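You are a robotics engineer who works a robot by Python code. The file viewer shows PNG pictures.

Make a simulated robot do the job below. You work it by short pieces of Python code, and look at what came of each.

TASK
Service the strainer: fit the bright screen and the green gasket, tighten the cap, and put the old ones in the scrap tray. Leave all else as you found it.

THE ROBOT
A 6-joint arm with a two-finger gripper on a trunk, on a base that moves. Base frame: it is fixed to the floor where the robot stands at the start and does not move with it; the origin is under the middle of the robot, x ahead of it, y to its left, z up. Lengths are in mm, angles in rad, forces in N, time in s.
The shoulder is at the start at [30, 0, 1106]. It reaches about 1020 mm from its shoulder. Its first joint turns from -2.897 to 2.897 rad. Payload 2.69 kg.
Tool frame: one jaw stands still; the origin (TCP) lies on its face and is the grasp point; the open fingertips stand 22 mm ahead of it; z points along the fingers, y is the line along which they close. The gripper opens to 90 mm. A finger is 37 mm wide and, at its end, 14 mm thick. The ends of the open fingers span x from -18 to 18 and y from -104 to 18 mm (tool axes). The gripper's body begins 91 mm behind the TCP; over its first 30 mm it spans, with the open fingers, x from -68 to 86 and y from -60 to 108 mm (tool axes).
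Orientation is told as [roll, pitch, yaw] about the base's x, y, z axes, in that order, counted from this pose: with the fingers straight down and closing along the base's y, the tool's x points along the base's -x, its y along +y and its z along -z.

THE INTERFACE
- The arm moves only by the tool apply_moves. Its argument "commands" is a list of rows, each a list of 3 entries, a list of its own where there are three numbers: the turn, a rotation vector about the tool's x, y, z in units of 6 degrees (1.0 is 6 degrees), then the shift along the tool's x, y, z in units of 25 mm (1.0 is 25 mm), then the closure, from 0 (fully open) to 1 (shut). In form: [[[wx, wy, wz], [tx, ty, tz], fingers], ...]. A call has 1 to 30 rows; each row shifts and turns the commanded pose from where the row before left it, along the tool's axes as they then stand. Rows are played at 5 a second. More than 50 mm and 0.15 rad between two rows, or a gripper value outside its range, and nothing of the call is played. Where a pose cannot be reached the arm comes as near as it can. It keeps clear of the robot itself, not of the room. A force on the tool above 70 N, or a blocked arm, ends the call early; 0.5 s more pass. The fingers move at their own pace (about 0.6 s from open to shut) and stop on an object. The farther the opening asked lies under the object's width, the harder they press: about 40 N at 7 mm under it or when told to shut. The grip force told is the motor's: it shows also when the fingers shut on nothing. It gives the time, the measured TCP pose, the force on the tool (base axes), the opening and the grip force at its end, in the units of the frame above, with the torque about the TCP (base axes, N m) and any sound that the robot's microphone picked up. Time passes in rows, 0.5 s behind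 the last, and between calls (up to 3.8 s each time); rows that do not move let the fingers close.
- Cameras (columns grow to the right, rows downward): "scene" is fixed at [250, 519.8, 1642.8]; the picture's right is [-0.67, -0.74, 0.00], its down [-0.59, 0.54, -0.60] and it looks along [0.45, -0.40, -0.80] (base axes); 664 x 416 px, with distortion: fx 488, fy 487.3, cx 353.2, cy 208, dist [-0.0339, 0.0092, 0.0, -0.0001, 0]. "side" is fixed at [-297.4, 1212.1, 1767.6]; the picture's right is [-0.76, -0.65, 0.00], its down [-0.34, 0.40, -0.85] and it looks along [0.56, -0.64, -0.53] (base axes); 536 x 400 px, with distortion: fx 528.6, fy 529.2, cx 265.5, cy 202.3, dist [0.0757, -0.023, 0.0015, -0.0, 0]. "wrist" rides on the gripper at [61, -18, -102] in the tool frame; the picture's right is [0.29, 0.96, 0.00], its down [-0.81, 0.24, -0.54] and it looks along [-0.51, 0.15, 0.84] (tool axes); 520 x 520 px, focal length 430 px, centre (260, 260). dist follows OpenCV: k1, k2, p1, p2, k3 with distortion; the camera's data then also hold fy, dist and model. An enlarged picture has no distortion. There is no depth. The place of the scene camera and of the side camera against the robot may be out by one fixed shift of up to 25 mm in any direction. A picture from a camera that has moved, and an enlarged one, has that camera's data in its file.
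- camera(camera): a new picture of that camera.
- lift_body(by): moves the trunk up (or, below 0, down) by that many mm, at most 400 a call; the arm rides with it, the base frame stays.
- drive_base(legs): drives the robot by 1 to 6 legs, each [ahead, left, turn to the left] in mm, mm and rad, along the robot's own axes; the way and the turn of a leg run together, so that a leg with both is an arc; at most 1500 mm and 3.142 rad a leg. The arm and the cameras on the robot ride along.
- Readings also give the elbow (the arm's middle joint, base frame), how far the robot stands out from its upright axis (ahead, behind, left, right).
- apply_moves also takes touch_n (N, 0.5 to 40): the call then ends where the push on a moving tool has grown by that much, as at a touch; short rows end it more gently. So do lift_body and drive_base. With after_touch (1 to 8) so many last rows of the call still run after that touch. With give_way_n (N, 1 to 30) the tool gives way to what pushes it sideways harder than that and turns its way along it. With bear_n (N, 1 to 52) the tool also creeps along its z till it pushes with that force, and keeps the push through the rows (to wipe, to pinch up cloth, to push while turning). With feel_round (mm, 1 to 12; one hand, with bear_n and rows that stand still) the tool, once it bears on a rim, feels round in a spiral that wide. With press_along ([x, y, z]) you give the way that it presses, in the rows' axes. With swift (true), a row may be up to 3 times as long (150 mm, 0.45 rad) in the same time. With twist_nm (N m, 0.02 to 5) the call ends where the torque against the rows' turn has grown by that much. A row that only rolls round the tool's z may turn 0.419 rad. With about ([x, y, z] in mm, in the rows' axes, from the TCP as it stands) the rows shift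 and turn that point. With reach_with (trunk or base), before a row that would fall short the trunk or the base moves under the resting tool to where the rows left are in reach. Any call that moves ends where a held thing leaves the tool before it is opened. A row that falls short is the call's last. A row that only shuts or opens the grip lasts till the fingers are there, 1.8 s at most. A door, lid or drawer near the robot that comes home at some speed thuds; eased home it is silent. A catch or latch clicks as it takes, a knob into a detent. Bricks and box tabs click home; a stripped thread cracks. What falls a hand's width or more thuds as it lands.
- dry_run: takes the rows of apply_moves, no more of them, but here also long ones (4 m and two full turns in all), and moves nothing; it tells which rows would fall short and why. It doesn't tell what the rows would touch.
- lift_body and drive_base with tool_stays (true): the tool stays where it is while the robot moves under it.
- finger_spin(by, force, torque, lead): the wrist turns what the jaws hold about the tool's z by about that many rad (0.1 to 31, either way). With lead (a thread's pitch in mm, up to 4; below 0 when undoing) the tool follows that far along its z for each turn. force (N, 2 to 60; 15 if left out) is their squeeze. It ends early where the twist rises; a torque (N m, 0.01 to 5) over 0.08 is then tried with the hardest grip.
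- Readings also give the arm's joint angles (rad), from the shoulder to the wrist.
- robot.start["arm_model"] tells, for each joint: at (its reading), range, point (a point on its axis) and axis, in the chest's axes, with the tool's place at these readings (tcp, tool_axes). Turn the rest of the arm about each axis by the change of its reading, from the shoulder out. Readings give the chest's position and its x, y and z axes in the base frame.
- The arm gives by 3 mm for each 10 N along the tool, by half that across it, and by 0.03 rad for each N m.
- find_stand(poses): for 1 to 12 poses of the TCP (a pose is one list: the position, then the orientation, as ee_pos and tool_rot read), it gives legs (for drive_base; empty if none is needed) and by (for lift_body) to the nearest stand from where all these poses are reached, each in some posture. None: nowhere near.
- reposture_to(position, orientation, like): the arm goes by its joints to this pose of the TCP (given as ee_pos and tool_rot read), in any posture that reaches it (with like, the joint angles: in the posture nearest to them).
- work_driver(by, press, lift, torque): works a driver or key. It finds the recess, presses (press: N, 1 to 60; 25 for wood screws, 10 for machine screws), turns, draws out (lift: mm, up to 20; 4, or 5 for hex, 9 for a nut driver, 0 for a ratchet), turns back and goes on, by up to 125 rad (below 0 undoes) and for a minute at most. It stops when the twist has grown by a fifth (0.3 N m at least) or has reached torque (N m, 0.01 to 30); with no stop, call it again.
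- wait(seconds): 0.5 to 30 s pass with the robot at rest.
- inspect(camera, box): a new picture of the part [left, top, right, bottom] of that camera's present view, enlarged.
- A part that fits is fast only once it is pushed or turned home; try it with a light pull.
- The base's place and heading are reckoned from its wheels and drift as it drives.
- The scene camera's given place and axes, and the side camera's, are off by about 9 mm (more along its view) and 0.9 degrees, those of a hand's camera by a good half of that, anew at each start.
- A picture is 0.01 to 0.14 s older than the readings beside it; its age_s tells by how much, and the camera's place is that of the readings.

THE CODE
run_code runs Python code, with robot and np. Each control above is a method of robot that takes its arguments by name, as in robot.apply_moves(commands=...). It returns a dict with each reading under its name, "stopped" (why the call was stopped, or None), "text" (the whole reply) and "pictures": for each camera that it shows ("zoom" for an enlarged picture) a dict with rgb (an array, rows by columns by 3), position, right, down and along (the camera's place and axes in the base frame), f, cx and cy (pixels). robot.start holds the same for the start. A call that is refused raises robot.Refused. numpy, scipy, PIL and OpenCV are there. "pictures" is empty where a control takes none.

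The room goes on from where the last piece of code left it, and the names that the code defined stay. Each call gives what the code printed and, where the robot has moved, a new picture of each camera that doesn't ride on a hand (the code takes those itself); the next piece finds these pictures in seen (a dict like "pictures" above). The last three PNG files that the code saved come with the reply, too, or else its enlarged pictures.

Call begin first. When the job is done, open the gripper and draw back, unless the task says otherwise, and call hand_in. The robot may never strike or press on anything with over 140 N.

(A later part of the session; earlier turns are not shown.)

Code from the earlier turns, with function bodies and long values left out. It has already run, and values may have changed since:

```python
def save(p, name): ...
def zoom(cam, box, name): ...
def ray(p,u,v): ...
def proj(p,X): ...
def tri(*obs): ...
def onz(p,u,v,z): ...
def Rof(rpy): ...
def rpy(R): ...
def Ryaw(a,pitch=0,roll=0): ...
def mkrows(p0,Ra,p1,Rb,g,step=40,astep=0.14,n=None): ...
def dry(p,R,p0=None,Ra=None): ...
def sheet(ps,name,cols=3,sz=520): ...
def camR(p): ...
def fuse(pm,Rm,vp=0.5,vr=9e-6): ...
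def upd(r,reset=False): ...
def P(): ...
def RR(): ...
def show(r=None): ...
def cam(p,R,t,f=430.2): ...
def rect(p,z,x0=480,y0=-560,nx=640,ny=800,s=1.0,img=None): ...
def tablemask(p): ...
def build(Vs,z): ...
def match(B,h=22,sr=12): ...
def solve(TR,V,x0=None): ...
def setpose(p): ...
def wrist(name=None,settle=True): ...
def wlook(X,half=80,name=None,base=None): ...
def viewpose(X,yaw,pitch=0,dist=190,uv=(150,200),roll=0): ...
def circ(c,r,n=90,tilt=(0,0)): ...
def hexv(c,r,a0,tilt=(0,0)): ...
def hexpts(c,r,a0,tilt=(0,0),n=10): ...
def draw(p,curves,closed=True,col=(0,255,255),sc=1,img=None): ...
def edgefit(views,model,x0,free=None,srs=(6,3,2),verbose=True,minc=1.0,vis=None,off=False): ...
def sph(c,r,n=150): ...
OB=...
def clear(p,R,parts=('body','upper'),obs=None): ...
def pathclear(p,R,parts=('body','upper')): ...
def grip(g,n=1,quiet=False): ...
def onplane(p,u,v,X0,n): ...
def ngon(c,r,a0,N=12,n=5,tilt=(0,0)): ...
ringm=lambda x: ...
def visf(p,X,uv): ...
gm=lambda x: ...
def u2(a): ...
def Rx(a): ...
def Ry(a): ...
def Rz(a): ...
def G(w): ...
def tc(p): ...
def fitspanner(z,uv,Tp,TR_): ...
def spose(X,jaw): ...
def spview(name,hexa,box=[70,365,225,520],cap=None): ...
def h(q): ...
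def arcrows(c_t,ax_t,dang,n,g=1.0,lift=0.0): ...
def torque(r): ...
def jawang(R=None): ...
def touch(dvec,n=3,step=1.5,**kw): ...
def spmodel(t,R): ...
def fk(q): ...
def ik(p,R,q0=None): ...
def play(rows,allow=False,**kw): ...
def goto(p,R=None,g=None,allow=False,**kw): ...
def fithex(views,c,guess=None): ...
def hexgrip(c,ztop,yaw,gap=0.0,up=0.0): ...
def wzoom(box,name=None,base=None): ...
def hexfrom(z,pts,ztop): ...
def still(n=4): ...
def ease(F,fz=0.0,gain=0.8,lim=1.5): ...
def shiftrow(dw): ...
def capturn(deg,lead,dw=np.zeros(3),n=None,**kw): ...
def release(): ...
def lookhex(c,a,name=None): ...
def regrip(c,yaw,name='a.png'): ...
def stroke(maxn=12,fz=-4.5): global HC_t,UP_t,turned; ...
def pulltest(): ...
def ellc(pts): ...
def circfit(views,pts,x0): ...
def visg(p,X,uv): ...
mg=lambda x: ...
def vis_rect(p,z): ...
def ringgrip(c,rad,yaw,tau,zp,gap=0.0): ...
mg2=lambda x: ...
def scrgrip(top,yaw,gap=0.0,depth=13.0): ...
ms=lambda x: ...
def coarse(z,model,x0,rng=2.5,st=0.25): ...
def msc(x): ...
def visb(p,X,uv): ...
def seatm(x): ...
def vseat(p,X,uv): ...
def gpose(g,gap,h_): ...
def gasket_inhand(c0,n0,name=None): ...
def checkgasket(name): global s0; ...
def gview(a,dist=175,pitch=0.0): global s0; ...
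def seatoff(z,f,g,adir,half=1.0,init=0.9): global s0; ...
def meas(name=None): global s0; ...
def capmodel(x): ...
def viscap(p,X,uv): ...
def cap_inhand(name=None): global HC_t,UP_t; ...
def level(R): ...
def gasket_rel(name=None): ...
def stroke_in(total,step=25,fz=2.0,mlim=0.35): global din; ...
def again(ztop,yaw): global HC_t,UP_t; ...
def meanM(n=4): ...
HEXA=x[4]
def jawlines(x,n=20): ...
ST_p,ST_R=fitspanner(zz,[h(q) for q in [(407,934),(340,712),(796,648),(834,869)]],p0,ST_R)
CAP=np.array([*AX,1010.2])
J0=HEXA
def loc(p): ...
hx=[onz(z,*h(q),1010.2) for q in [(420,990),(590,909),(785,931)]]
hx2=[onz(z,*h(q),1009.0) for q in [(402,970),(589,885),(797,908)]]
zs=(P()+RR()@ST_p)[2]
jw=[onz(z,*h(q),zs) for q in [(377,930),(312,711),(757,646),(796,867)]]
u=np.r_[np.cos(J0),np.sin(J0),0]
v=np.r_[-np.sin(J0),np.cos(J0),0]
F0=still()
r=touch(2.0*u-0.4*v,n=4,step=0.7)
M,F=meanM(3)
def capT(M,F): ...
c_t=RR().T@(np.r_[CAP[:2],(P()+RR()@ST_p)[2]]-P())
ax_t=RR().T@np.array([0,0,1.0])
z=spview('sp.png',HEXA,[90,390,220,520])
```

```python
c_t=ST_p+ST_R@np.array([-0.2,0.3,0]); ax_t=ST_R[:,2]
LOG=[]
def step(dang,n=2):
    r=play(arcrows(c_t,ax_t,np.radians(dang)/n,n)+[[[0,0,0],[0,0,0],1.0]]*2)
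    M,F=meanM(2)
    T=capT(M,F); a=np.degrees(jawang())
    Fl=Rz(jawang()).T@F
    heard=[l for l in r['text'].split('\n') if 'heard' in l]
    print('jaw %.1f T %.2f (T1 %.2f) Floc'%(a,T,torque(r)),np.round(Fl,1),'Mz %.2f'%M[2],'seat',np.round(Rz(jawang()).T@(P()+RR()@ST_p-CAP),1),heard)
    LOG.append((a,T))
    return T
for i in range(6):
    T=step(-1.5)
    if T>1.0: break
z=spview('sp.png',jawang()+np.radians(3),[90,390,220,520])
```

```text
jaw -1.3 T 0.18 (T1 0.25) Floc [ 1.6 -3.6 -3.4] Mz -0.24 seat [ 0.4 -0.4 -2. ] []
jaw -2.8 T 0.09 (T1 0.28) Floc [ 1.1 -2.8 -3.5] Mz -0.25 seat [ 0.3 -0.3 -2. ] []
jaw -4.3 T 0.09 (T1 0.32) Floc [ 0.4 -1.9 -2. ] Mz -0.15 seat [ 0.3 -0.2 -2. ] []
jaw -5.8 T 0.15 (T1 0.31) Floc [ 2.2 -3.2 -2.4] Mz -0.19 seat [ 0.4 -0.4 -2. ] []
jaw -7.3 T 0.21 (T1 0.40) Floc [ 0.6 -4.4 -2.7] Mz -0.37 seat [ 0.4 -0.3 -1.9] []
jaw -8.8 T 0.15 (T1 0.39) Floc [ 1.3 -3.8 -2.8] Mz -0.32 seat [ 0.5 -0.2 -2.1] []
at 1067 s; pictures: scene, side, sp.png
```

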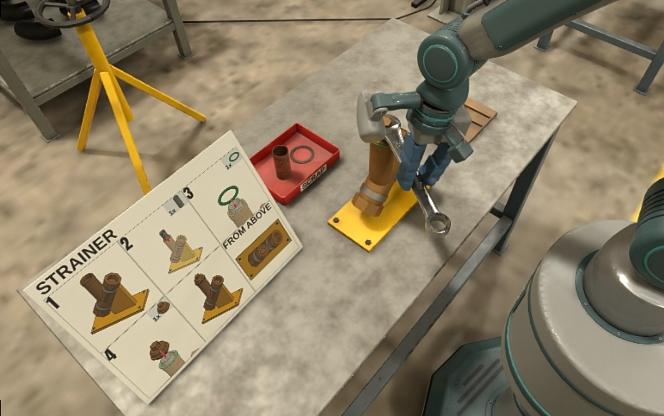

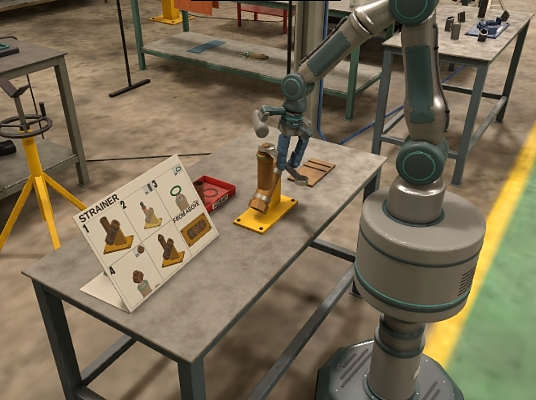

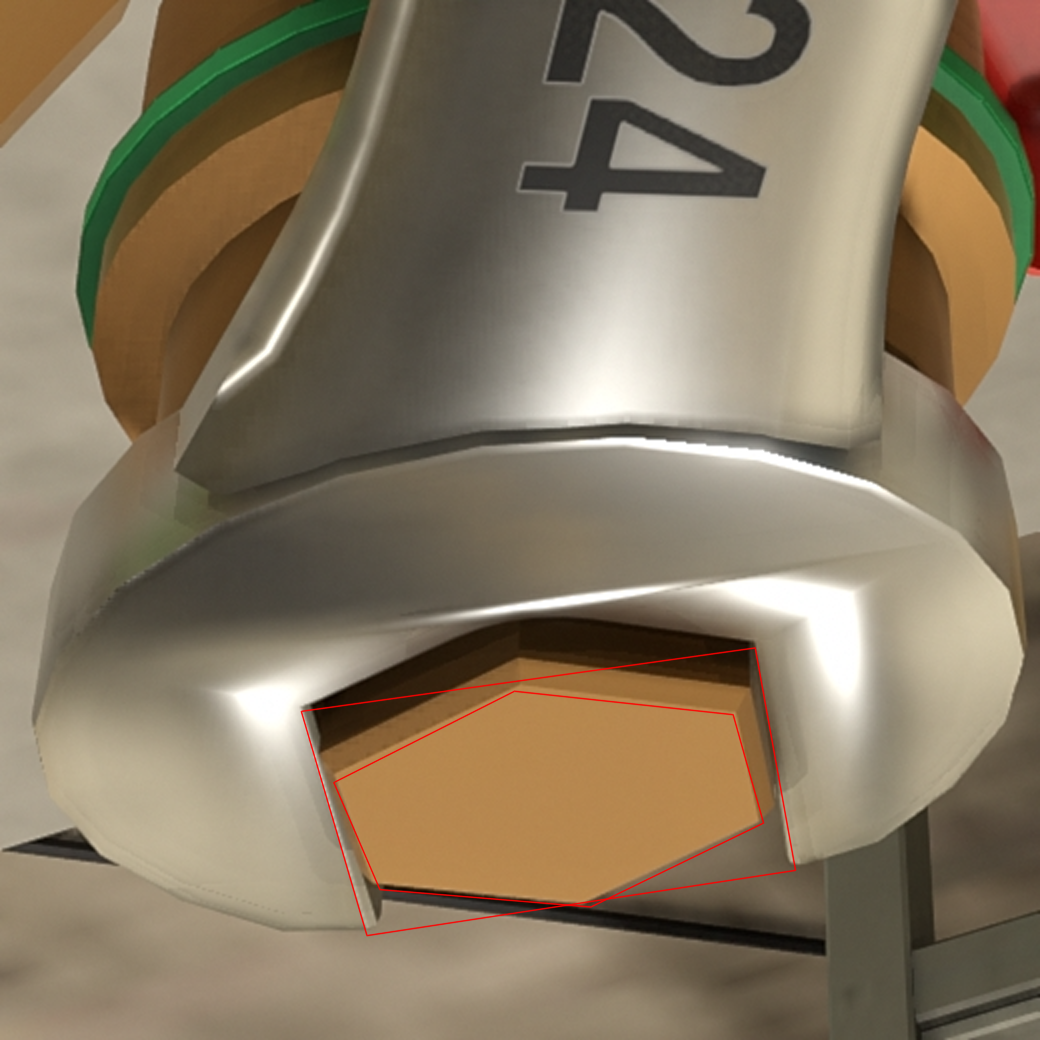

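```python
def step(dang,n=2):
    r=play(arcrows(c_t,ax_t,np.radians(dang)/n,n))
    T1=torque(r)
    M,F=meanM(2)
    T=capT(M,F); a=np.degrees(jawang())
    Fl=Rz(jawang()).T@F
    heard=[l for l in r['text'].split('\n') if 'heard' in l]
    print('jaw %.1f T %.2f (T1 %.2f) Floc'%(a,T,T1),np.round(Fl,1),'Mz %.2f'%M[2],'seat',np.round(Rz(jawang()).T@(P()+RR()@ST_p-CAP),1),heard)
    LOG.append((a,T,T1))
    return max(T,T1)
for i in range(9):
    T=step(-1.5)
    if T>1.0: break
z=spview('sp.png',jawang()+np.radians(2),[90,390,220,520])
```

```text
jaw -10.3 T 0.18 (T1 0.60) Floc [ 1.3 -4.5 -2.7] Mz -0.37 seat [ 0.4 -0.2 -2. ] []
jaw -11.8 T 0.33 (T1 0.69) Floc [ 0.3 -5.7 -1.7] Mz -0.43 seat [ 0.4 -0.  -2.2] []
jaw -13.3 T 0.14 (T1 0.74) Floc [ 0.4 -4.  -1.8] Mz -0.38 seat [ 0.2 -0.  -2.2] []
jaw -14.8 T 0.37 (T1 0.81) Floc [ 0.2 -5.6 -1.7] Mz -0.40 seat [ 0.3 -0.1 -2.2] []
jaw -16.3 T 0.32 (T1 0.44) Floc [-0.7 -4.1 -2.6] Mz -0.27 seat [ 0.3 -0.2 -2.4] []
jaw -17.8 T 0.26 (T1 0.74) Floc [ 2.7 -4.6 -1.6] Mz -0.26 seat [ 0.4 -0.3 -2.4] []
jaw -19.3 T 0.46 (T1 0.91) Floc [ 2.4 -6.4 -2.6] Mz -0.32 seat [ 0.5 -0.3 -2.6] []
jaw -20.8 T 0.26 (T1 0.77) Floc [-0.5 -3.8 -2.3] Mz -0.29 seat [ 0.3 -0.2 -2.5] []
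jaw -22.3 T 0.36 (T1 0.83) Floc [-0.5 -4.6 -1.5] Mz -0.29 seat [ 0.2 -0.1 -2.6] []
at 1084 s; pictures: scene, side, sp.png
```

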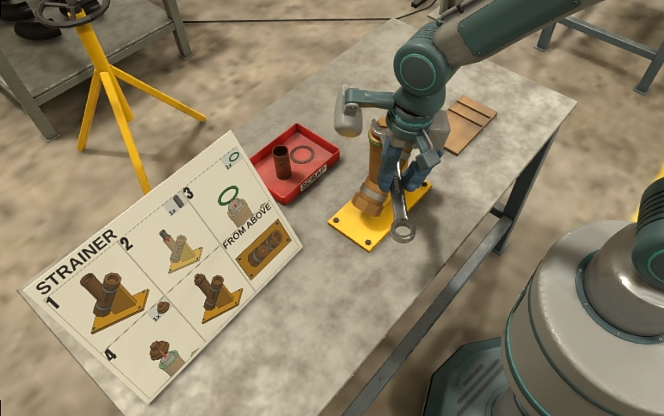

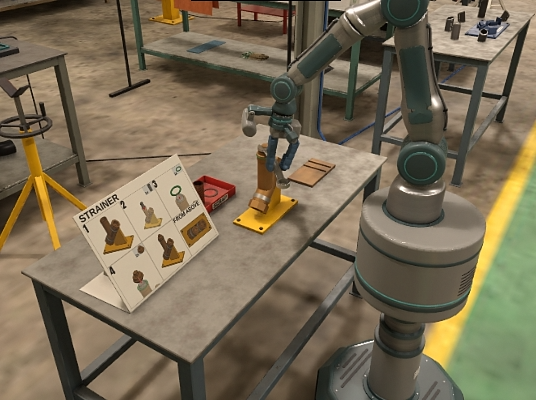

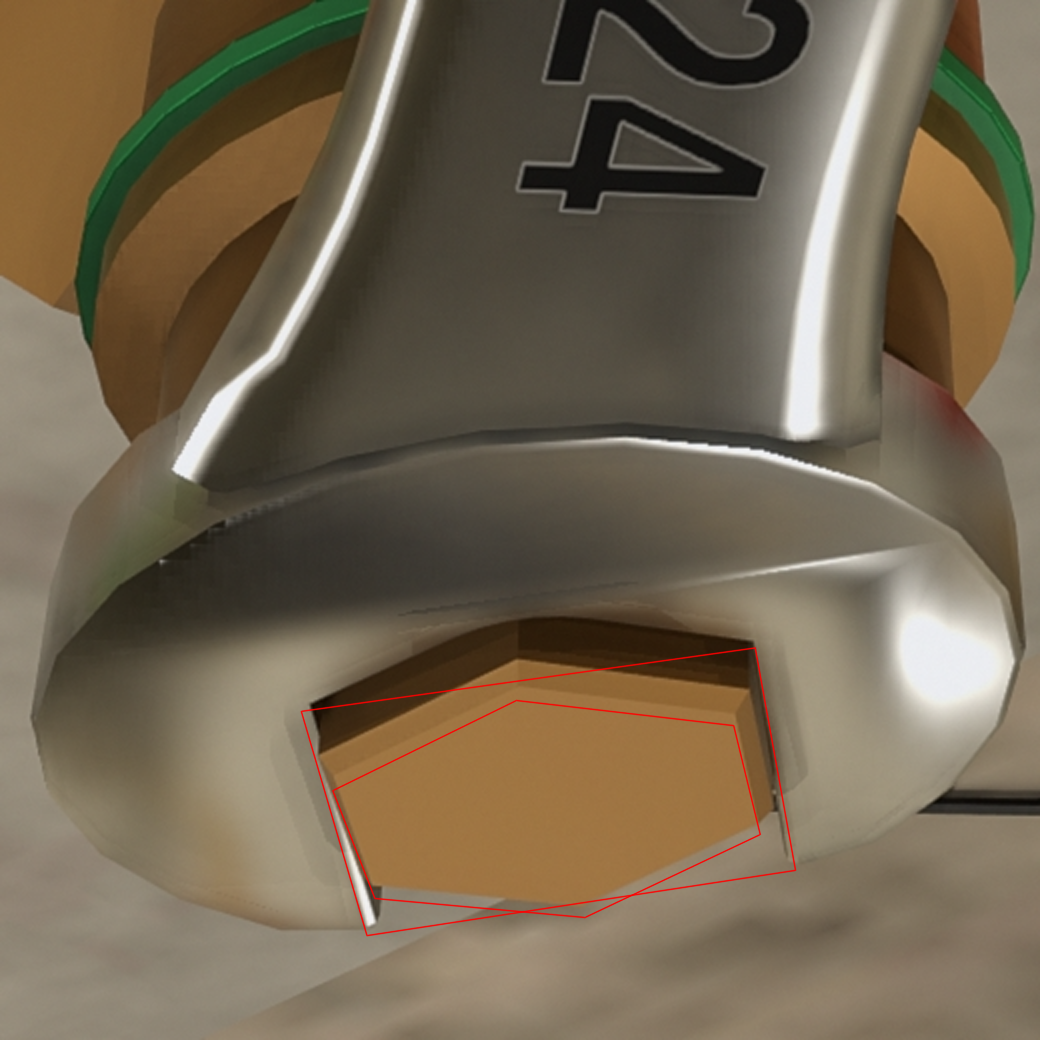

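```python
print(OB if not callable(OB) else '')
for i in range(8):
    T=step(-1.5)
    if T>1.35: break
z=spview('sp.png',jawang()+np.radians(2),[90,390,220,520])
```

```text
{'leg': array([[ 736.15 ,   28.6  ,  850.   ],
       [ 735.094,   36.623,  850.   ],
       [ 731.997,   44.1  ,  850.   ],
       ...,
       [ 727.07 ,    6.68 , 1010.   ],
       [ 731.997,   13.1  , 1010.   ],
       [ 735.094,   20.577, 1010.   ]], shape=(408, 3)), 'pipe': array([[717.407, -41.04 , 947.829],
       [708.598, -33.221, 947.296],
       [725.57 , -33.88 , 946.763],
       ...,
       [690.253,  81.601, 751.333],
       [694.344,  98.085, 750.8  ],
       [699.403,  87.447, 750.267]], shape=(1500, 3))}
jaw -23.8 T 0.43 (T1 1.03) Floc [ 0.3 -5.8 -2. ] Mz -0.35 seat [ 0.3 -0.2 -2.5] []
jaw -25.3 T 0.58 (T1 0.90) Floc [-0.1 -6.6 -1.7] Mz -0.33 seat [ 0.3 -0.3 -2.5] []
jaw -26.8 T 0.40 (T1 0.72) Floc [ 0.5 -6.1 -2.1] Mz -0.41 seat [ 0.5 -0.1 -2.6] []
jaw -28.3 T 0.39 (T1 1.10) Floc [-0.1 -6.1 -1. ] Mz -0.44 seat [ 0.7 -0.1 -2.6] []
jaw -29.8 T 0.60 (T1 1.02) Floc [ 1.7 -7.7 -1.6] Mz -0.36 seat [ 0.6 -0.2 -2.7] []
jaw -31.3 T 0.62 (T1 1.12) Floc [ 1.  -7.6 -2.2] Mz -0.38 seat [ 0.5 -0.1 -2.8] []
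jaw -32.8 T 0.54 (T1 1.19) Floc [ 2.3 -7.3 -2.1] Mz -0.35 seat [ 0.5 -0.3 -2.6] []
jaw -34.3 T 0.74 (T1 1.24) Floc [ 1.  -8.6 -1.8] Mz -0.39 seat [ 0.3 -0.1 -2.6] []
at 1098 s; pictures: scene, side, sp.png
```

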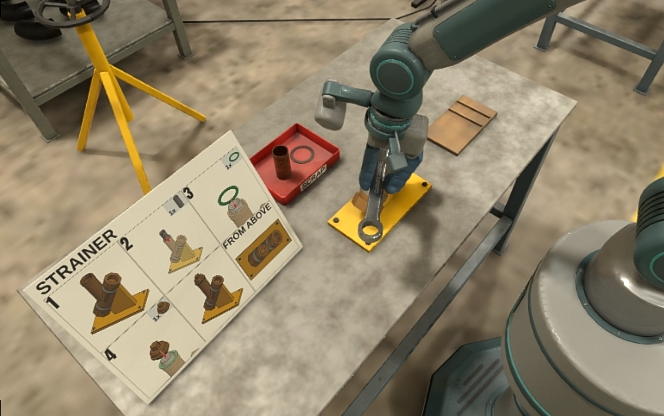

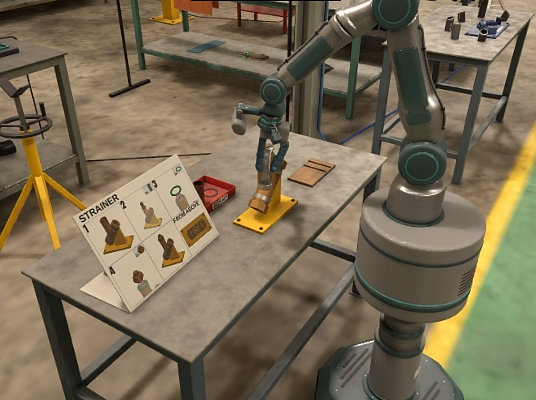

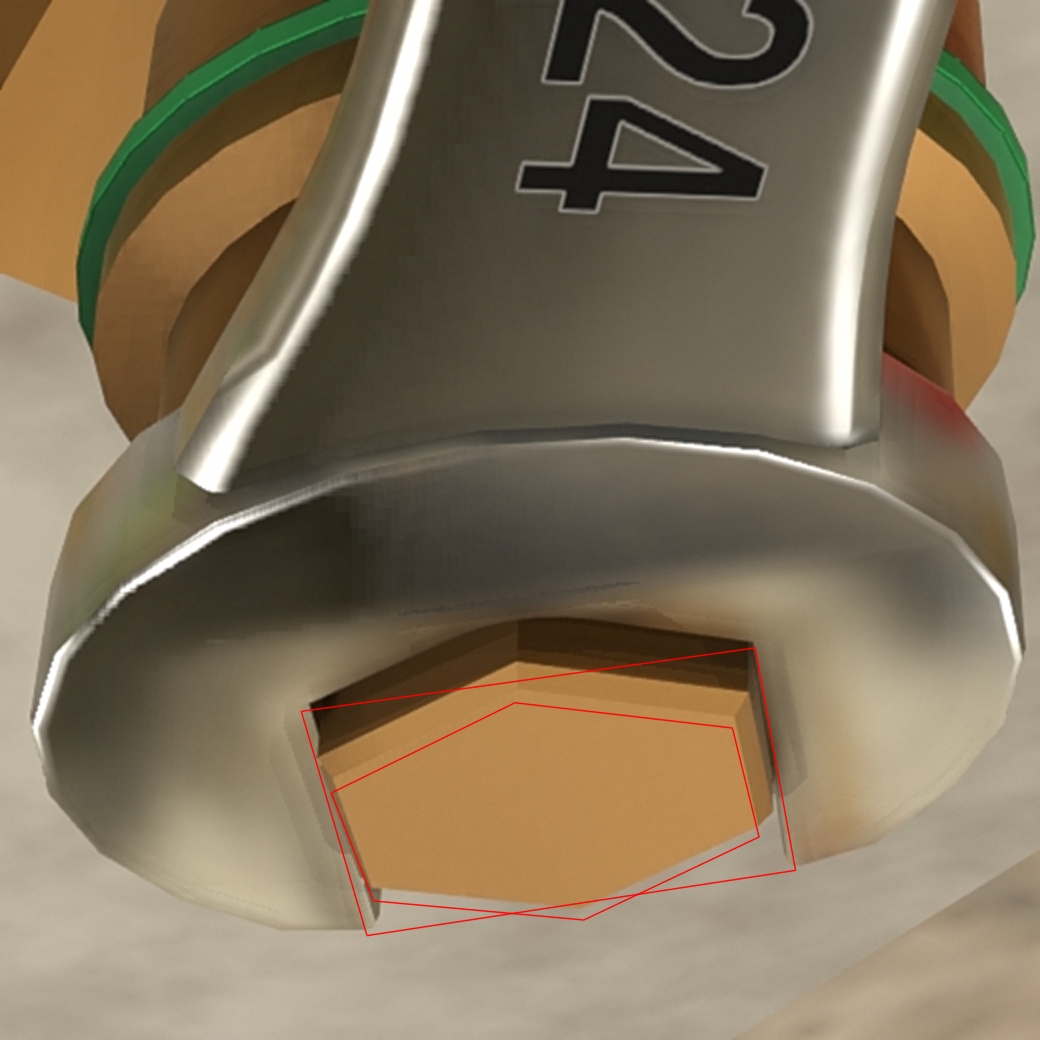

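```python
for i in range(5):
    T=step(-1.5)
    if T>1.5: break
z=spview('sp.png',jawang()+np.radians(2),[90,390,220,520])
```

```text
jaw -35.8 T 0.58 (T1 1.27) Floc [ 0.1 -7.2 -1.8] Mz -0.41 seat [ 0.2  0.1 -2.6] []
jaw -37.3 T 0.62 (T1 1.34) Floc [-0.2 -7.4 -2.5] Mz -0.40 seat [ 0.2 -0.  -2.7] []
jaw -38.8 T 0.80 (T1 1.36) Floc [ 0.2 -8.3 -1.8] Mz -0.33 seat [ 0.3 -0.  -2.5] []
jaw -40.3 T 0.71 (T1 1.37) Floc [ 2.6 -8.5 -1.6] Mz -0.33 seat [ 0.2 -0.2 -2.5] []
jaw -41.8 T 0.83 (T1 1.34) Floc [ 2.6 -8.9 -1.6] Mz -0.28 seat [ 0.3 -0.3 -2.5] []
at 1108 s; pictures: scene, side, sp.png
```

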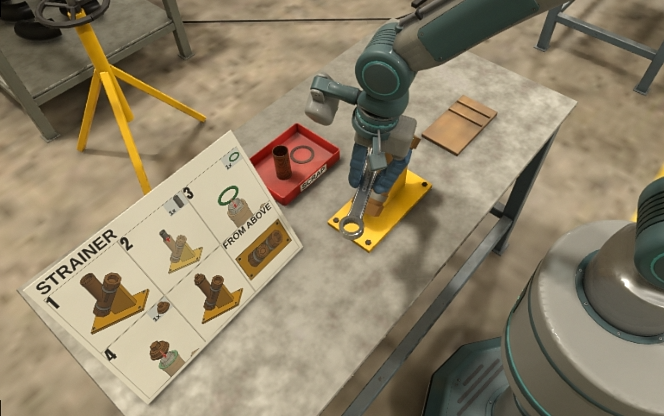

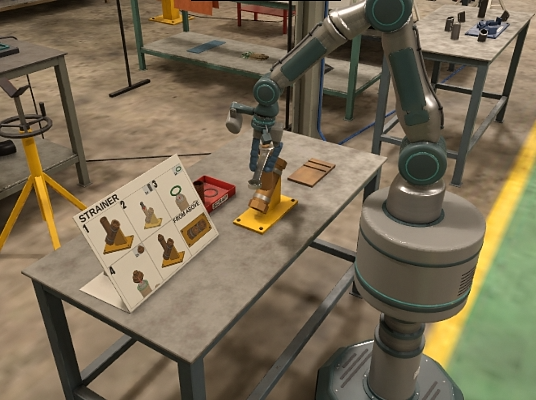

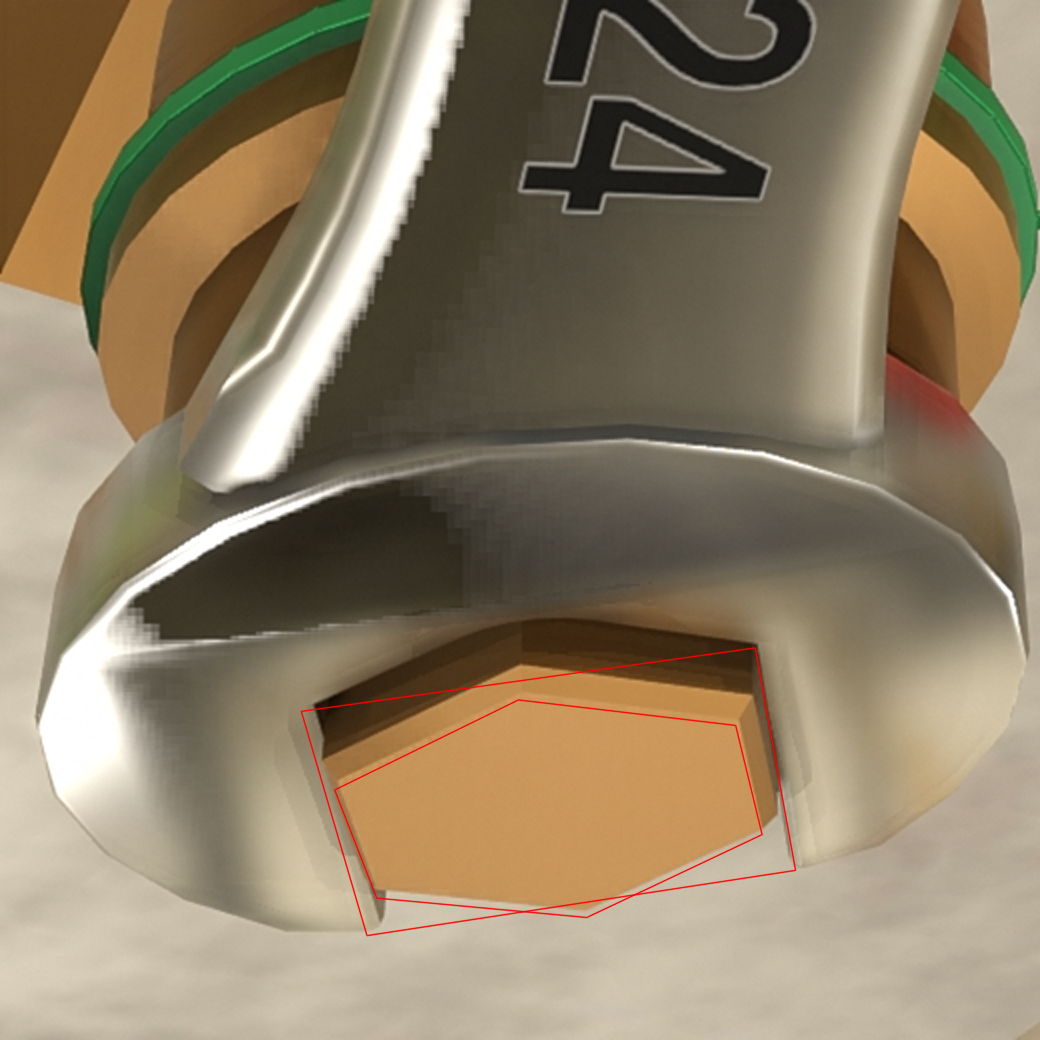

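```python
names=[k for k,v in globals().items() if not k.startswith('_') and not callable(v) and isinstance(v,(list,dict,tuple))]
for k in names:
    v=globals()[k]
    try: print(k,type(v).__name__,len(v),str(v)[:160].replace('\n',' '))
    except Exception as e: pass
```

```text
right': array([0.794, 0.579, 0.186]), 'down': array([ 0.601, -0.794, -0.091]), 'along': array([ 0.095,  0.
z dict 11 {'position': array([ 571.752,  183.438, 1112.483]), 'right': array([0.642, 0.751, 0.155]), 'down': array([ 0.553, -0.594,  0.585]), 'along': array([ 0.531, -0.2
ims list 4 [array([[[107,  74,  36],         [107,  74,  36],         [106,  73,  35],         ...,         [ 73,  65,  55],         [ 74,  66,  55],         [ 74,  66,  5
TC dict 7 {'position': array([ 57.545, -19.186, -98.241]), 'right': array([ 0.286,  0.958, -0.011]), 'down': array([-0.806,  0.234, -0.544]), 'along': array([-0.519,  0.1
OV list 2 [{'position': array([ 544.854, -379.03 ,  940.925]), 'right': array([-0.422,  0.907,  0.012]), 'down': array([0.763, 0.348, 0.545]), 'along': array([ 0.49 ,  0.
OP list 6 [array([ 648.06 , -424.192,  748.761]), array([ 636.758, -400.347,  748.825]), array([ 643.574, -390.408,  750.265]), array([ 659.178, -389.386,  748.53 ]), arr
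gv list 10 [{'position': array([ 582.064, -327.762, 1190.111]), 'right': array([-0.287,  0.958,  0.01 ]), 'down': array([0.805, 0.236, 0.544]), 'along': array([ 0.519,  0.
im2 list 6 [array([[[  0,   0,   0],         [  0,   0,   0],         [  0,   0,   0],         ...,         [170, 161, 142],         [170, 161, 142],         [170, 161, 14
w dict 12 {'position': array([ 584.799, -304.888,  871.054]), 'right': array([0.877, 0.457, 0.146]), 'down': array([ 0.303, -0.763,  0.572]), 'along': array([ 0.372, -0.4
hl list 2 [array([[ 593.905, -300.052,  747.424],        [ 622.141, -447.371,  747.424]]), array([[ 617.476, -295.535,  747.424],        [ 645.712, -442.853,  747.424]])]
W_pre dict 12 {'position': array([ 593.296, -210.173,  856.861]), 'right': array([0.876, 0.463, 0.138]), 'down': array([ 0.309, -0.756,  0.577]), 'along': array([ 0.372, -0.4
dz list 3 [np.float64(-3.1999801311489706e-05), np.float64(-0.0021851454407539293), np.float64(0.01585005095939672)]
W_g dict 12 {'position': array([ 593.397, -210.431,  856.159]), 'right': array([0.876, 0.462, 0.142]), 'down': array([ 0.306, -0.758,  0.576]), 'along': array([ 0.374, -0.4
W_l dict 12 {'position': array([ 593.318, -210.316,  871.161]), 'right': array([0.876, 0.461, 0.144]), 'down': array([ 0.306, -0.759,  0.575]), 'along': array([ 0.374, -0.4
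zz dict 11 {'position': array([ 584.799, -304.888,  871.054]), 'right': array([0.877, 0.457, 0.146]), 'down': array([ 0.303, -0.763,  0.572]), 'along': array([ 0.372, -0.4
L list 4 [array([ 692.481,   15.338, 1008.912]), array([ 666.653,   15.392, 1008.912]), array([ 666.268,   39.891, 1008.912]), array([ 692.309,   40.256, 1008.912])]
zz2 dict 11 {'position': array([ 495.227,  142.849, 1137.702]), 'right': array([0.346, 0.926, 0.149]), 'down': array([ 0.726, -0.365,  0.582]), 'along': array([ 0.594, -0.0
LOG list 28 [(np.float64(-1.3061268329214886), np.float64(0.1800289482609485)), (np.float64(-2.811860358471508), np.float64(0.08536260768776388)), (np.float64(-4.2957413235
zs1 dict 9 {'position': array([ 250. ,  519.8, 1642.8]), 'right': array([-0.67 , -0.742,  0.   ]), 'down': array([-0.594,  0.536, -0.6  ]), 'along': array([ 0.446, -0.402,
zd1 dict 9 {'position': array([-297.4, 1212.1, 1767.6]), 'right': array([-0.757, -0.653,  0.   ]), 'down': array([-0.343,  0.398, -0.851]), 'along': array([ 0.555, -0.644,
LV list 5 [{'position': array([ 512.98 , -261.052, 1071.984]), 'right': array([-0.997, -0.006, -0.081]), 'down': array([-0.068,  0.614,  0.787]), 'along': array([ 0.045, 
via list 3 [560, 100, 1100]
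ZA list 6 [{'position': array([ 703.026,  215.577, 1081.664]), 'right': array([ 0.985,  0.15 , -0.08 ]), 'down': array([ 0.158, -0.634,  0.757]), 'along': array([ 0.063, 
ob list 9 [({'position': array([ 590.097, -309.02 , 1044.81 ]), 'right': array([-0.975, -0.184, -0.125]), 'down': array([-0.198,  0.463,  0.864]), 'along': array([-0.102,
AM dict 7 {'at': [0.54419, 0.50807, 0.0, 1.93801, 0.0007, 0.69377, -0.54489], 'range': [[-2.86234, 2.86234], [-1.46608, 2.05949], [0.0, 0.0], [0.03491, 2.56563], [-2.8623
l list 3 [-68, 0, -91]
W_B dict 12 {'position': array([ 610.657, -125.702,  798.139]), 'right': array([-0.942, -0.081,  0.326]), 'down': array([ 0.323, -0.489,  0.81 ]), 'along': array([0.094, 0.
b0 dict 12 {'position': array([ 593.088, -187.996,  819.498]), 'right': array([-0.941, -0.081,  0.328]), 'down': array([ 0.324, -0.489,  0.81 ]), 'along': array([0.095, 0.
b1 dict 12 {'position': array([ 590.097, -309.02 , 1044.81 ]), 'right': array([-0.975, -0.184, -0.125]), 'down': array([-0.198,  0.463,  0.864]), 'along': array([-0.102,  
ZB list 4 [{'position': array([ 590.097, -309.02 , 1044.81 ]), 'right': array([-0.975, -0.184, -0.125]), 'down': array([-0.198,  0.463,  0.864]), 'along': array([-0.102, 
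b2 dict 12 {'position': array([ 467.375,   34.23 , 1140.414]), 'right': array([-0.191,  0.982,  0.011]), 'down': array([0.824, 0.154, 0.545]), 'along': array([ 0.533,  0.1
w0 dict 12 {'position': array([553.351, -80.483, 903.924]), 'right': array([-0.616,  0.745,  0.254]), 'down': array([0.438, 0.056, 0.897]), 'along': array([ 0.655,  0.664,
W_A dict 12 {'position': array([553.232, -80.476, 903.931]), 'right': array([-0.614,  0.746,  0.257]), 'down': array([0.44 , 0.054, 0.896]), 'along': array([ 0.655,  0.664,
w1 dict 12 {'position': array([ 690.915, -330.271,  872.58 ]), 'right': array([-0.42 ,  0.907,  0.007]), 'down': array([0.763, 0.349, 0.544]), 'along': array([ 0.491,  0.2
w2 dict 12 {'position': array([ 690.308, -330.387,  876.597]), 'right': array([-0.42 ,  0.907,  0.008]), 'down': array([0.763, 0.349, 0.544]), 'along': array([ 0.491,  0.2
CV2 list 2 [{'position': array([ 624.299,   75.506, 1186.593]), 'right': array([0.014, 1.   , 0.01 ]), 'down': array([ 0.837, -0.018,  0.547]), 'along': array([ 0.547,  0.
GV list 4 [{'position': array([ 685.424,  -55.107, 1149.046]), 'right': array([-0.95 , -0.311,  0.01 ]), 'down': array([-0.257,  0.801,  0.541]), 'along': array([-0.177, 
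go list 4 [[(69, 200), (260, 52), (461, 260), (295, 415)], [(70, 200), (260, 49), (463, 255), (295, 412)], [(66, 210), (250, 53), (456, 250), (290, 413)], [(74, 220), (25
si list 4 [[(122, 260), (238, 159), (377, 295), (265, 391)], [(123, 255), (238, 156), (379, 290), (265, 388)], [(119, 265), (235, 160), (373, 295), (262, 390)], [(127, 27
TV list 2 [{'position': array([ 742.526,  126.066, 1198.956]), 'right': array([0.307, 0.952, 0.011]), 'down': array([ 0.799, -0.264,  0.54 ]), 'along': array([ 0.517, -0.
BORE dict 12 {'position': array([ 704.601,   28.152, 1150.199]), 'right': array([0.906, 0.424, 0.013]), 'down': array([ 0.349, -0.763,  0.543]), 'along': array([ 0.24 , -0.4
GN list 2 [{'position': array([ 705.87 , -413.37 ,  937.757]), 'right': array([-0.998, -0.063,  0.008]), 'down': array([-0.048,  0.837,  0.545]), 'along': array([-0.041, 
GZ list 4 [({'position': array([ 631.597,   28.02 , 1136.72 ]), 'right': array([-0.557,  0.83 ,  0.009]), 'down': array([0.699, 0.463, 0.545]), 'along': array([ 0.448,  0
cv_ list 1 [array([[702.182,   6.268, 973.943],        [702.956,   6.182, 973.943],        [703.732,   6.123, 973.943],        [704.509,   6.09 , 973.943],        [705.288
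SW dict 12 {'position': array([ 534.836, -354.646, 1048.335]), 'right': array([-0.379,  0.925,  0.016]), 'down': array([0.779, 0.31 , 0.545]), 'along': array([ 0.499,  0.2
zr dict 12 {'position': array([ 516.68 , -411.69 , 1047.547]), 'right': array([-0.426,  0.904,  0.008]), 'down': array([0.761, 0.354, 0.544]), 'along': array([ 0.489,  0.2
zo dict 12 {'position': array([ 516.68 , -411.69 , 1047.547]), 'right': array([-0.426,  0.904,  0.008]), 'down': array([0.761, 0.354, 0.544]), 'along': array([ 0.489,  0.2
W_g2 dict 12 {'position': array([ 584.493, -304.132,  855.755]), 'right': array([0.877, 0.458, 0.146]), 'down': array([ 0.302, -0.761,  0.574]), 'along': array([ 0.373, -0.4
jw list 4 [array([ 692.481,   15.338, 1008.912]), array([ 666.653,   15.392, 1008.912]), array([ 666.268,   39.891, 1008.912]), array([ 692.309,   40.256, 1008.912])]
at 1108 s; pictures: none, as the robot has not moved
```

```python
s=[]
for k,v in list(globals().items()):
    if k.startswith('_'): continue
    if isinstance(v,(float,np.floating)): s.append('%s=%.3f'%(k,v))
    elif isinstance(v,np.ndarray) and v.ndim==1 and 4<=len(v)<=6: s.append('%s=%s'%(k,np.round(v,2)))
print('; '.join(s))
for i in range(4):
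    M,F=meanM(3); print('T %.2f'%capT(M,F),np.round(F,1))
```

```text
a=-2.200; pit=-0.300; ZT=740.424; PIXO=0.000; e=-0.073; a0=-0.363; HEXA=0.006; zs=1008.912; y=2.946; rg=[ 605.13 -165.49  753.34   13.84    0.19   18.73]; SP_A=-1.380; SP_JAW=-1.118; j=0.665; J0=0.006; ZS=1008.200; dy=0.874; tot=66.000; jaw=-1.805; HEXA1=0.758; z0=1000.490; phi=0.471; ZTOP=1010.600; TILT=0.105; yaw0=-2.354; h1=[ 705.81   27.02 1010.43   12.8    -0.26]; h2=[ 705.76   27.18 1010.11   12.8    -0.26]; lead=2.500; x=[ 705.71   28.61 1011.16   12.8     0.01]; ex_=-0.280; CAPYAW=1.128; g0=[705.06  28.69 975.68  30.21]; s0=[704.89  29.43 988.63  18.7 ]; YG=-1.422; TG=0.122; TS=0.070; fs=[ 751.32 -264.91  848.15   -0.01    0.  ]; downdir=1.715; YN=0.144; fb_=[704.68  28.1  974.    28.02  22.98]; RI=22.960; dn=-0.419; gap=2.309; T=1.339; SA2=-1.381
T 0.40 [-2.1 -6.8 -1.7]
T 0.32 [-1.9 -6.7 -2.1]
T 0.27 [-1.6 -6.6 -2.1]
T 0.32 [-1.8 -6.9 -2. ]
at 1114 s; pictures: scene, side
```

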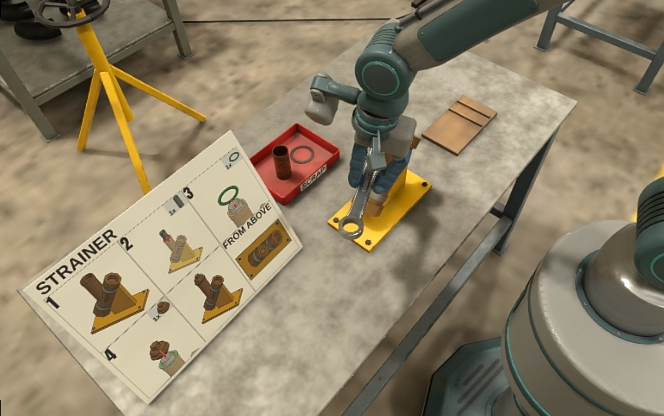

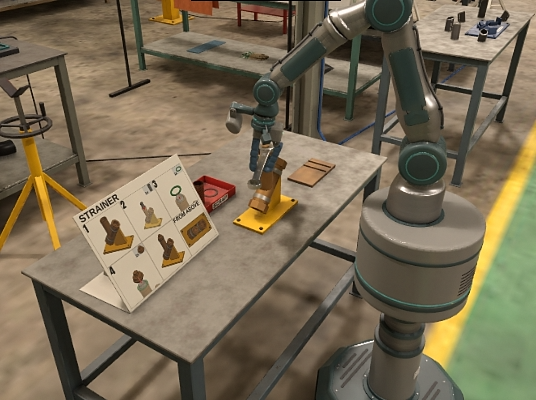

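```python
T=step(+1.0); T=step(+0.8)
z=spview('sp.png',jawang(),[90,390,220,520])
```

```text
jaw -40.8 T 0.12 (T1 0.11) Floc [ 0.4 -5.2 -2.4] Mz -0.56 seat [ 0.3 -0.2 -2.6] []
jaw -40.0 T 0.06 (T1 0.06) Floc [ 0.2 -4.4 -2.2] Mz -0.54 seat [-0.1  3.7 -3. ] []
at 1118 s; pictures: scene, side, sp.png
```

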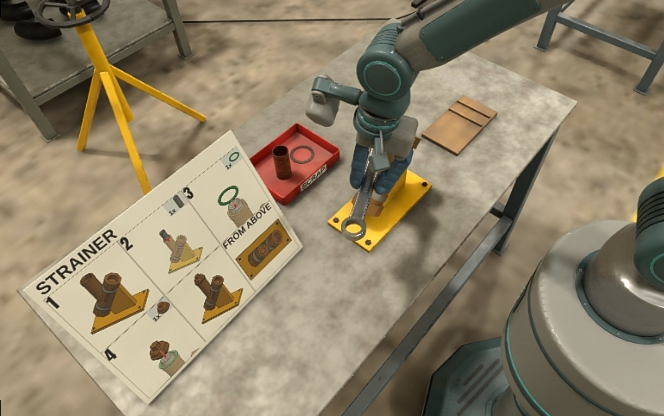

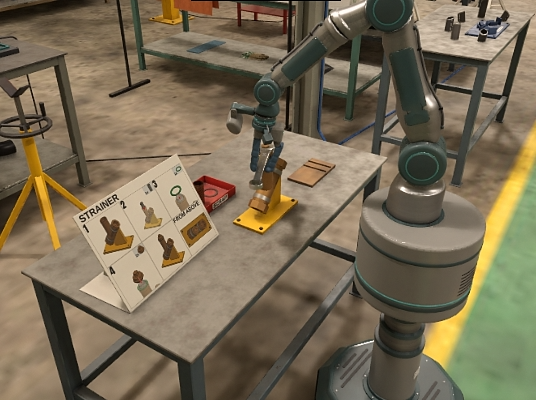

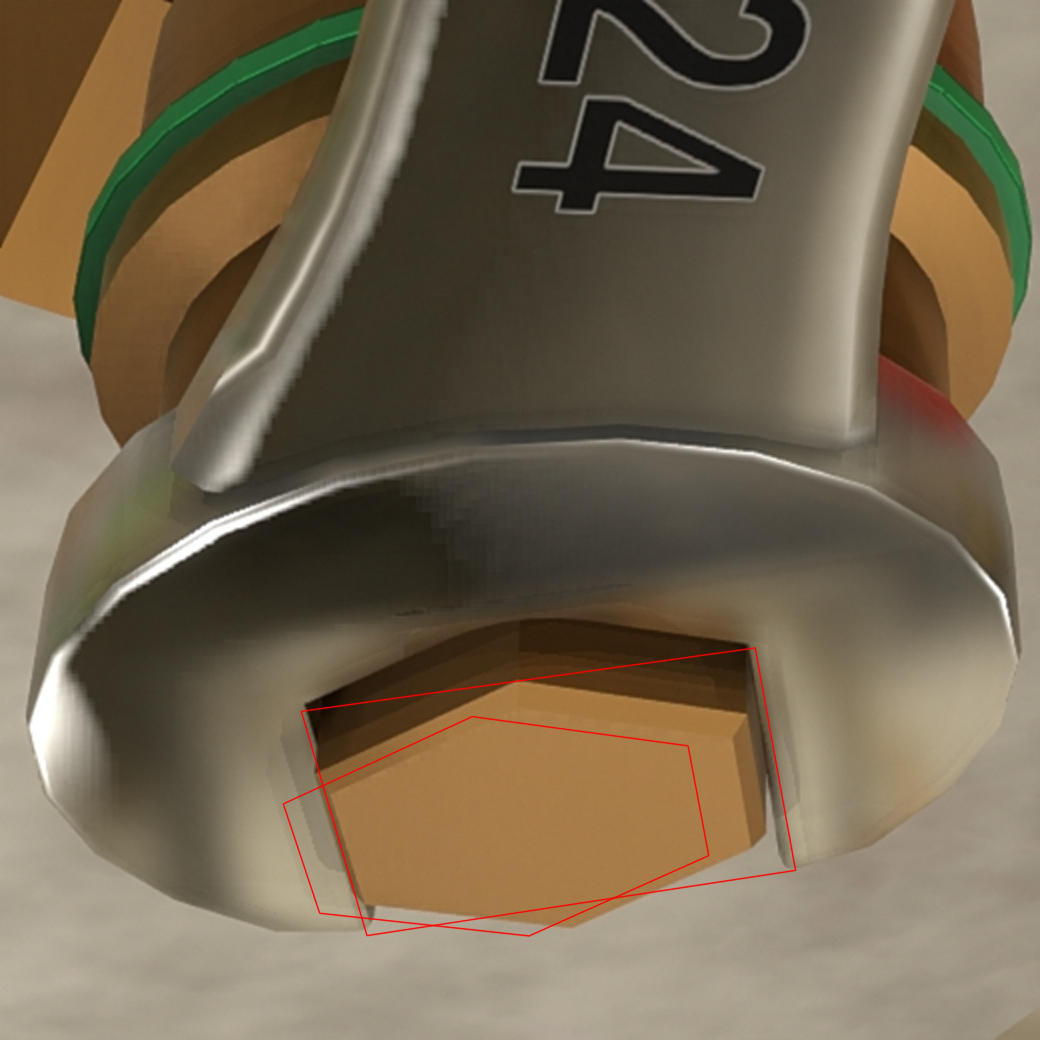

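```python
def state(tag=''):
    M,F=meanM(3); Rj=Rz(jawang())
    print(tag,'jaw %.1f T %.2f'%(np.degrees(jawang()),capT(M,F)),'Floc',np.round(Rj.T@F,1),'Mloc',np.round(Rj.T@M,2),'seat',np.round(Rj.T@(P()+RR()@ST_p-CAP),1))
    return Rj.T@F,Rj.T@M
Fl,Ml=state()
for i in range(5):
    if abs(Ml[2])<0.12: break
    d=np.clip(Ml[2]/0.14*0.2,-0.7,0.7)
    play(shiftrow(d*u2(jawang()+np.pi/2))+[[[0,0,0],[0,0,0],1.0]])
    Fl,Ml=state('d %.2f'%d)
z=spview('sp.png',jawang(),[90,390,220,520])
```

```text
 jaw -40.1 T 0.08 Floc [ 0.  -4.4 -2.3] Mloc [-0.02  0.02 -0.52] seat [ 0.1  2.7 -2.9]
d -0.70 jaw -40.1 T 0.05 Floc [ 1.  -3.5 -3.1] Mloc [-0.01  0.04 -0.39] seat [-0.2  1.8 -3.1]
d -0.56 jaw -40.1 T -0.02 Floc [-0.8 -2.3 -2.2] Mloc [ 0.01  0.09 -0.38] seat [-0.4  1.3 -3.1]
d -0.54 jaw -40.1 T 0.02 Floc [-1.  -2.6 -2.4] Mloc [ 0.01  0.06 -0.38] seat [-0.4  0.7 -3.1]
d -0.55 jaw -40.1 T 0.02 Floc [ 0.3 -1.8 -3. ] Mloc [ 0.02  0.03 -0.21] seat [-0.   0.4 -2.7]
d -0.30 jaw -40.1 T -0.01 Floc [ 0.  -1.5 -2.6] Mloc [ 0.03  0.05 -0.22] seat [-0.   0.1 -2.7]
at 1130 s; pictures: scene, side, sp.png
```

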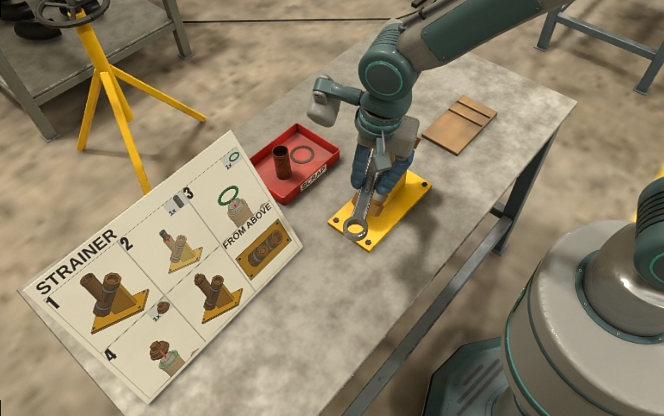

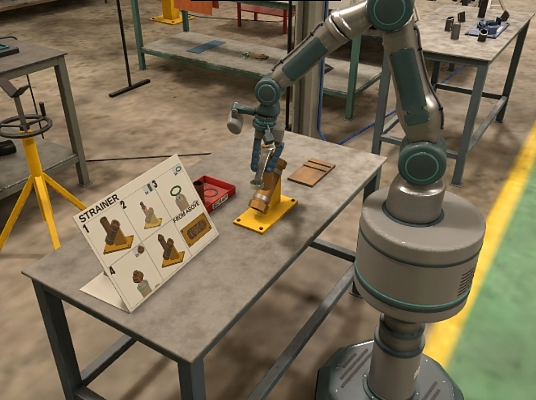

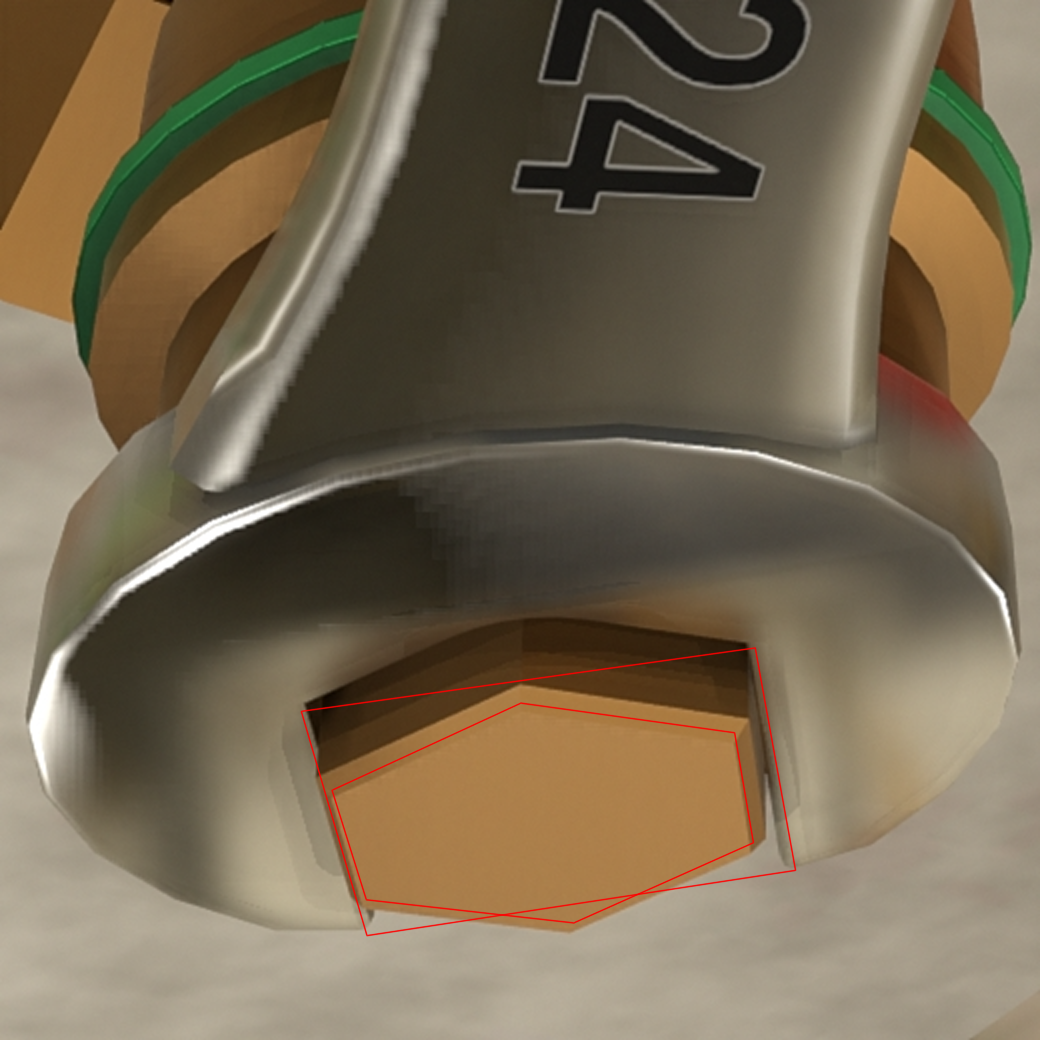

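```python
play(shiftrow(-0.5*u2(jawang()+np.pi/2))+[[[0,0,0],[0,0,0],1.0]])
Fl,Ml=state('a')
JO=jawang()
for dd in (4,6,8,8,10):
    rows=[[[0,0,0],list(map(float,RR().T@(-u2(JO))*1.0/25)),1.0]]*dd
    r=play(rows,allow=True,touch_n=4)
    Fl,Ml=state('pull %d stop=%s'%(dd,r['stopped']))
    if r['stopped'] or abs(Fl[0])>3: break
z=spview('sp.png',JO,[70,365,225,520])
```

```text
a jaw -40.1 T -0.01 Floc [-1.3 -1.5 -2.1] Mloc [-0.02  0.03 -0.27] seat [-0.  -0.5 -2.7]
pull 4 stop=None jaw -40.1 T -0.06 Floc [-0.7 -1.1 -2.8] Mloc [ 0.02  0.06 -0.25] seat [-4.  -0.1 -2.8]
pull 6 stop=None jaw -40.1 T -0.04 Floc [-0.1 -1.2 -2.6] Mloc [ 0.03  0.15 -0.21] seat [-10.2  -0.1  -2.8]
pull 8 stop=None jaw -40.1 T 0.04 Floc [ 0.1 -1.4 -2.5] Mloc [ 0.02  0.07 -0.17] seat [-18.3  -0.1  -2.8]
pull 8 stop=None jaw -40.1 T -0.02 Floc [ 0.1  0.  -2.6] Mloc [ 0.04  0.08 -0.01] seat [-26.6  -0.1  -2.6]
pull 10 stop=None jaw -40.1 T -0.08 Floc [ 0.1  0.5 -2.9] Mloc [0.07 0.05 0.01] seat [-36.7  -0.2  -2.5]
at 1149 s; pictures: scene, side, sp.png
```

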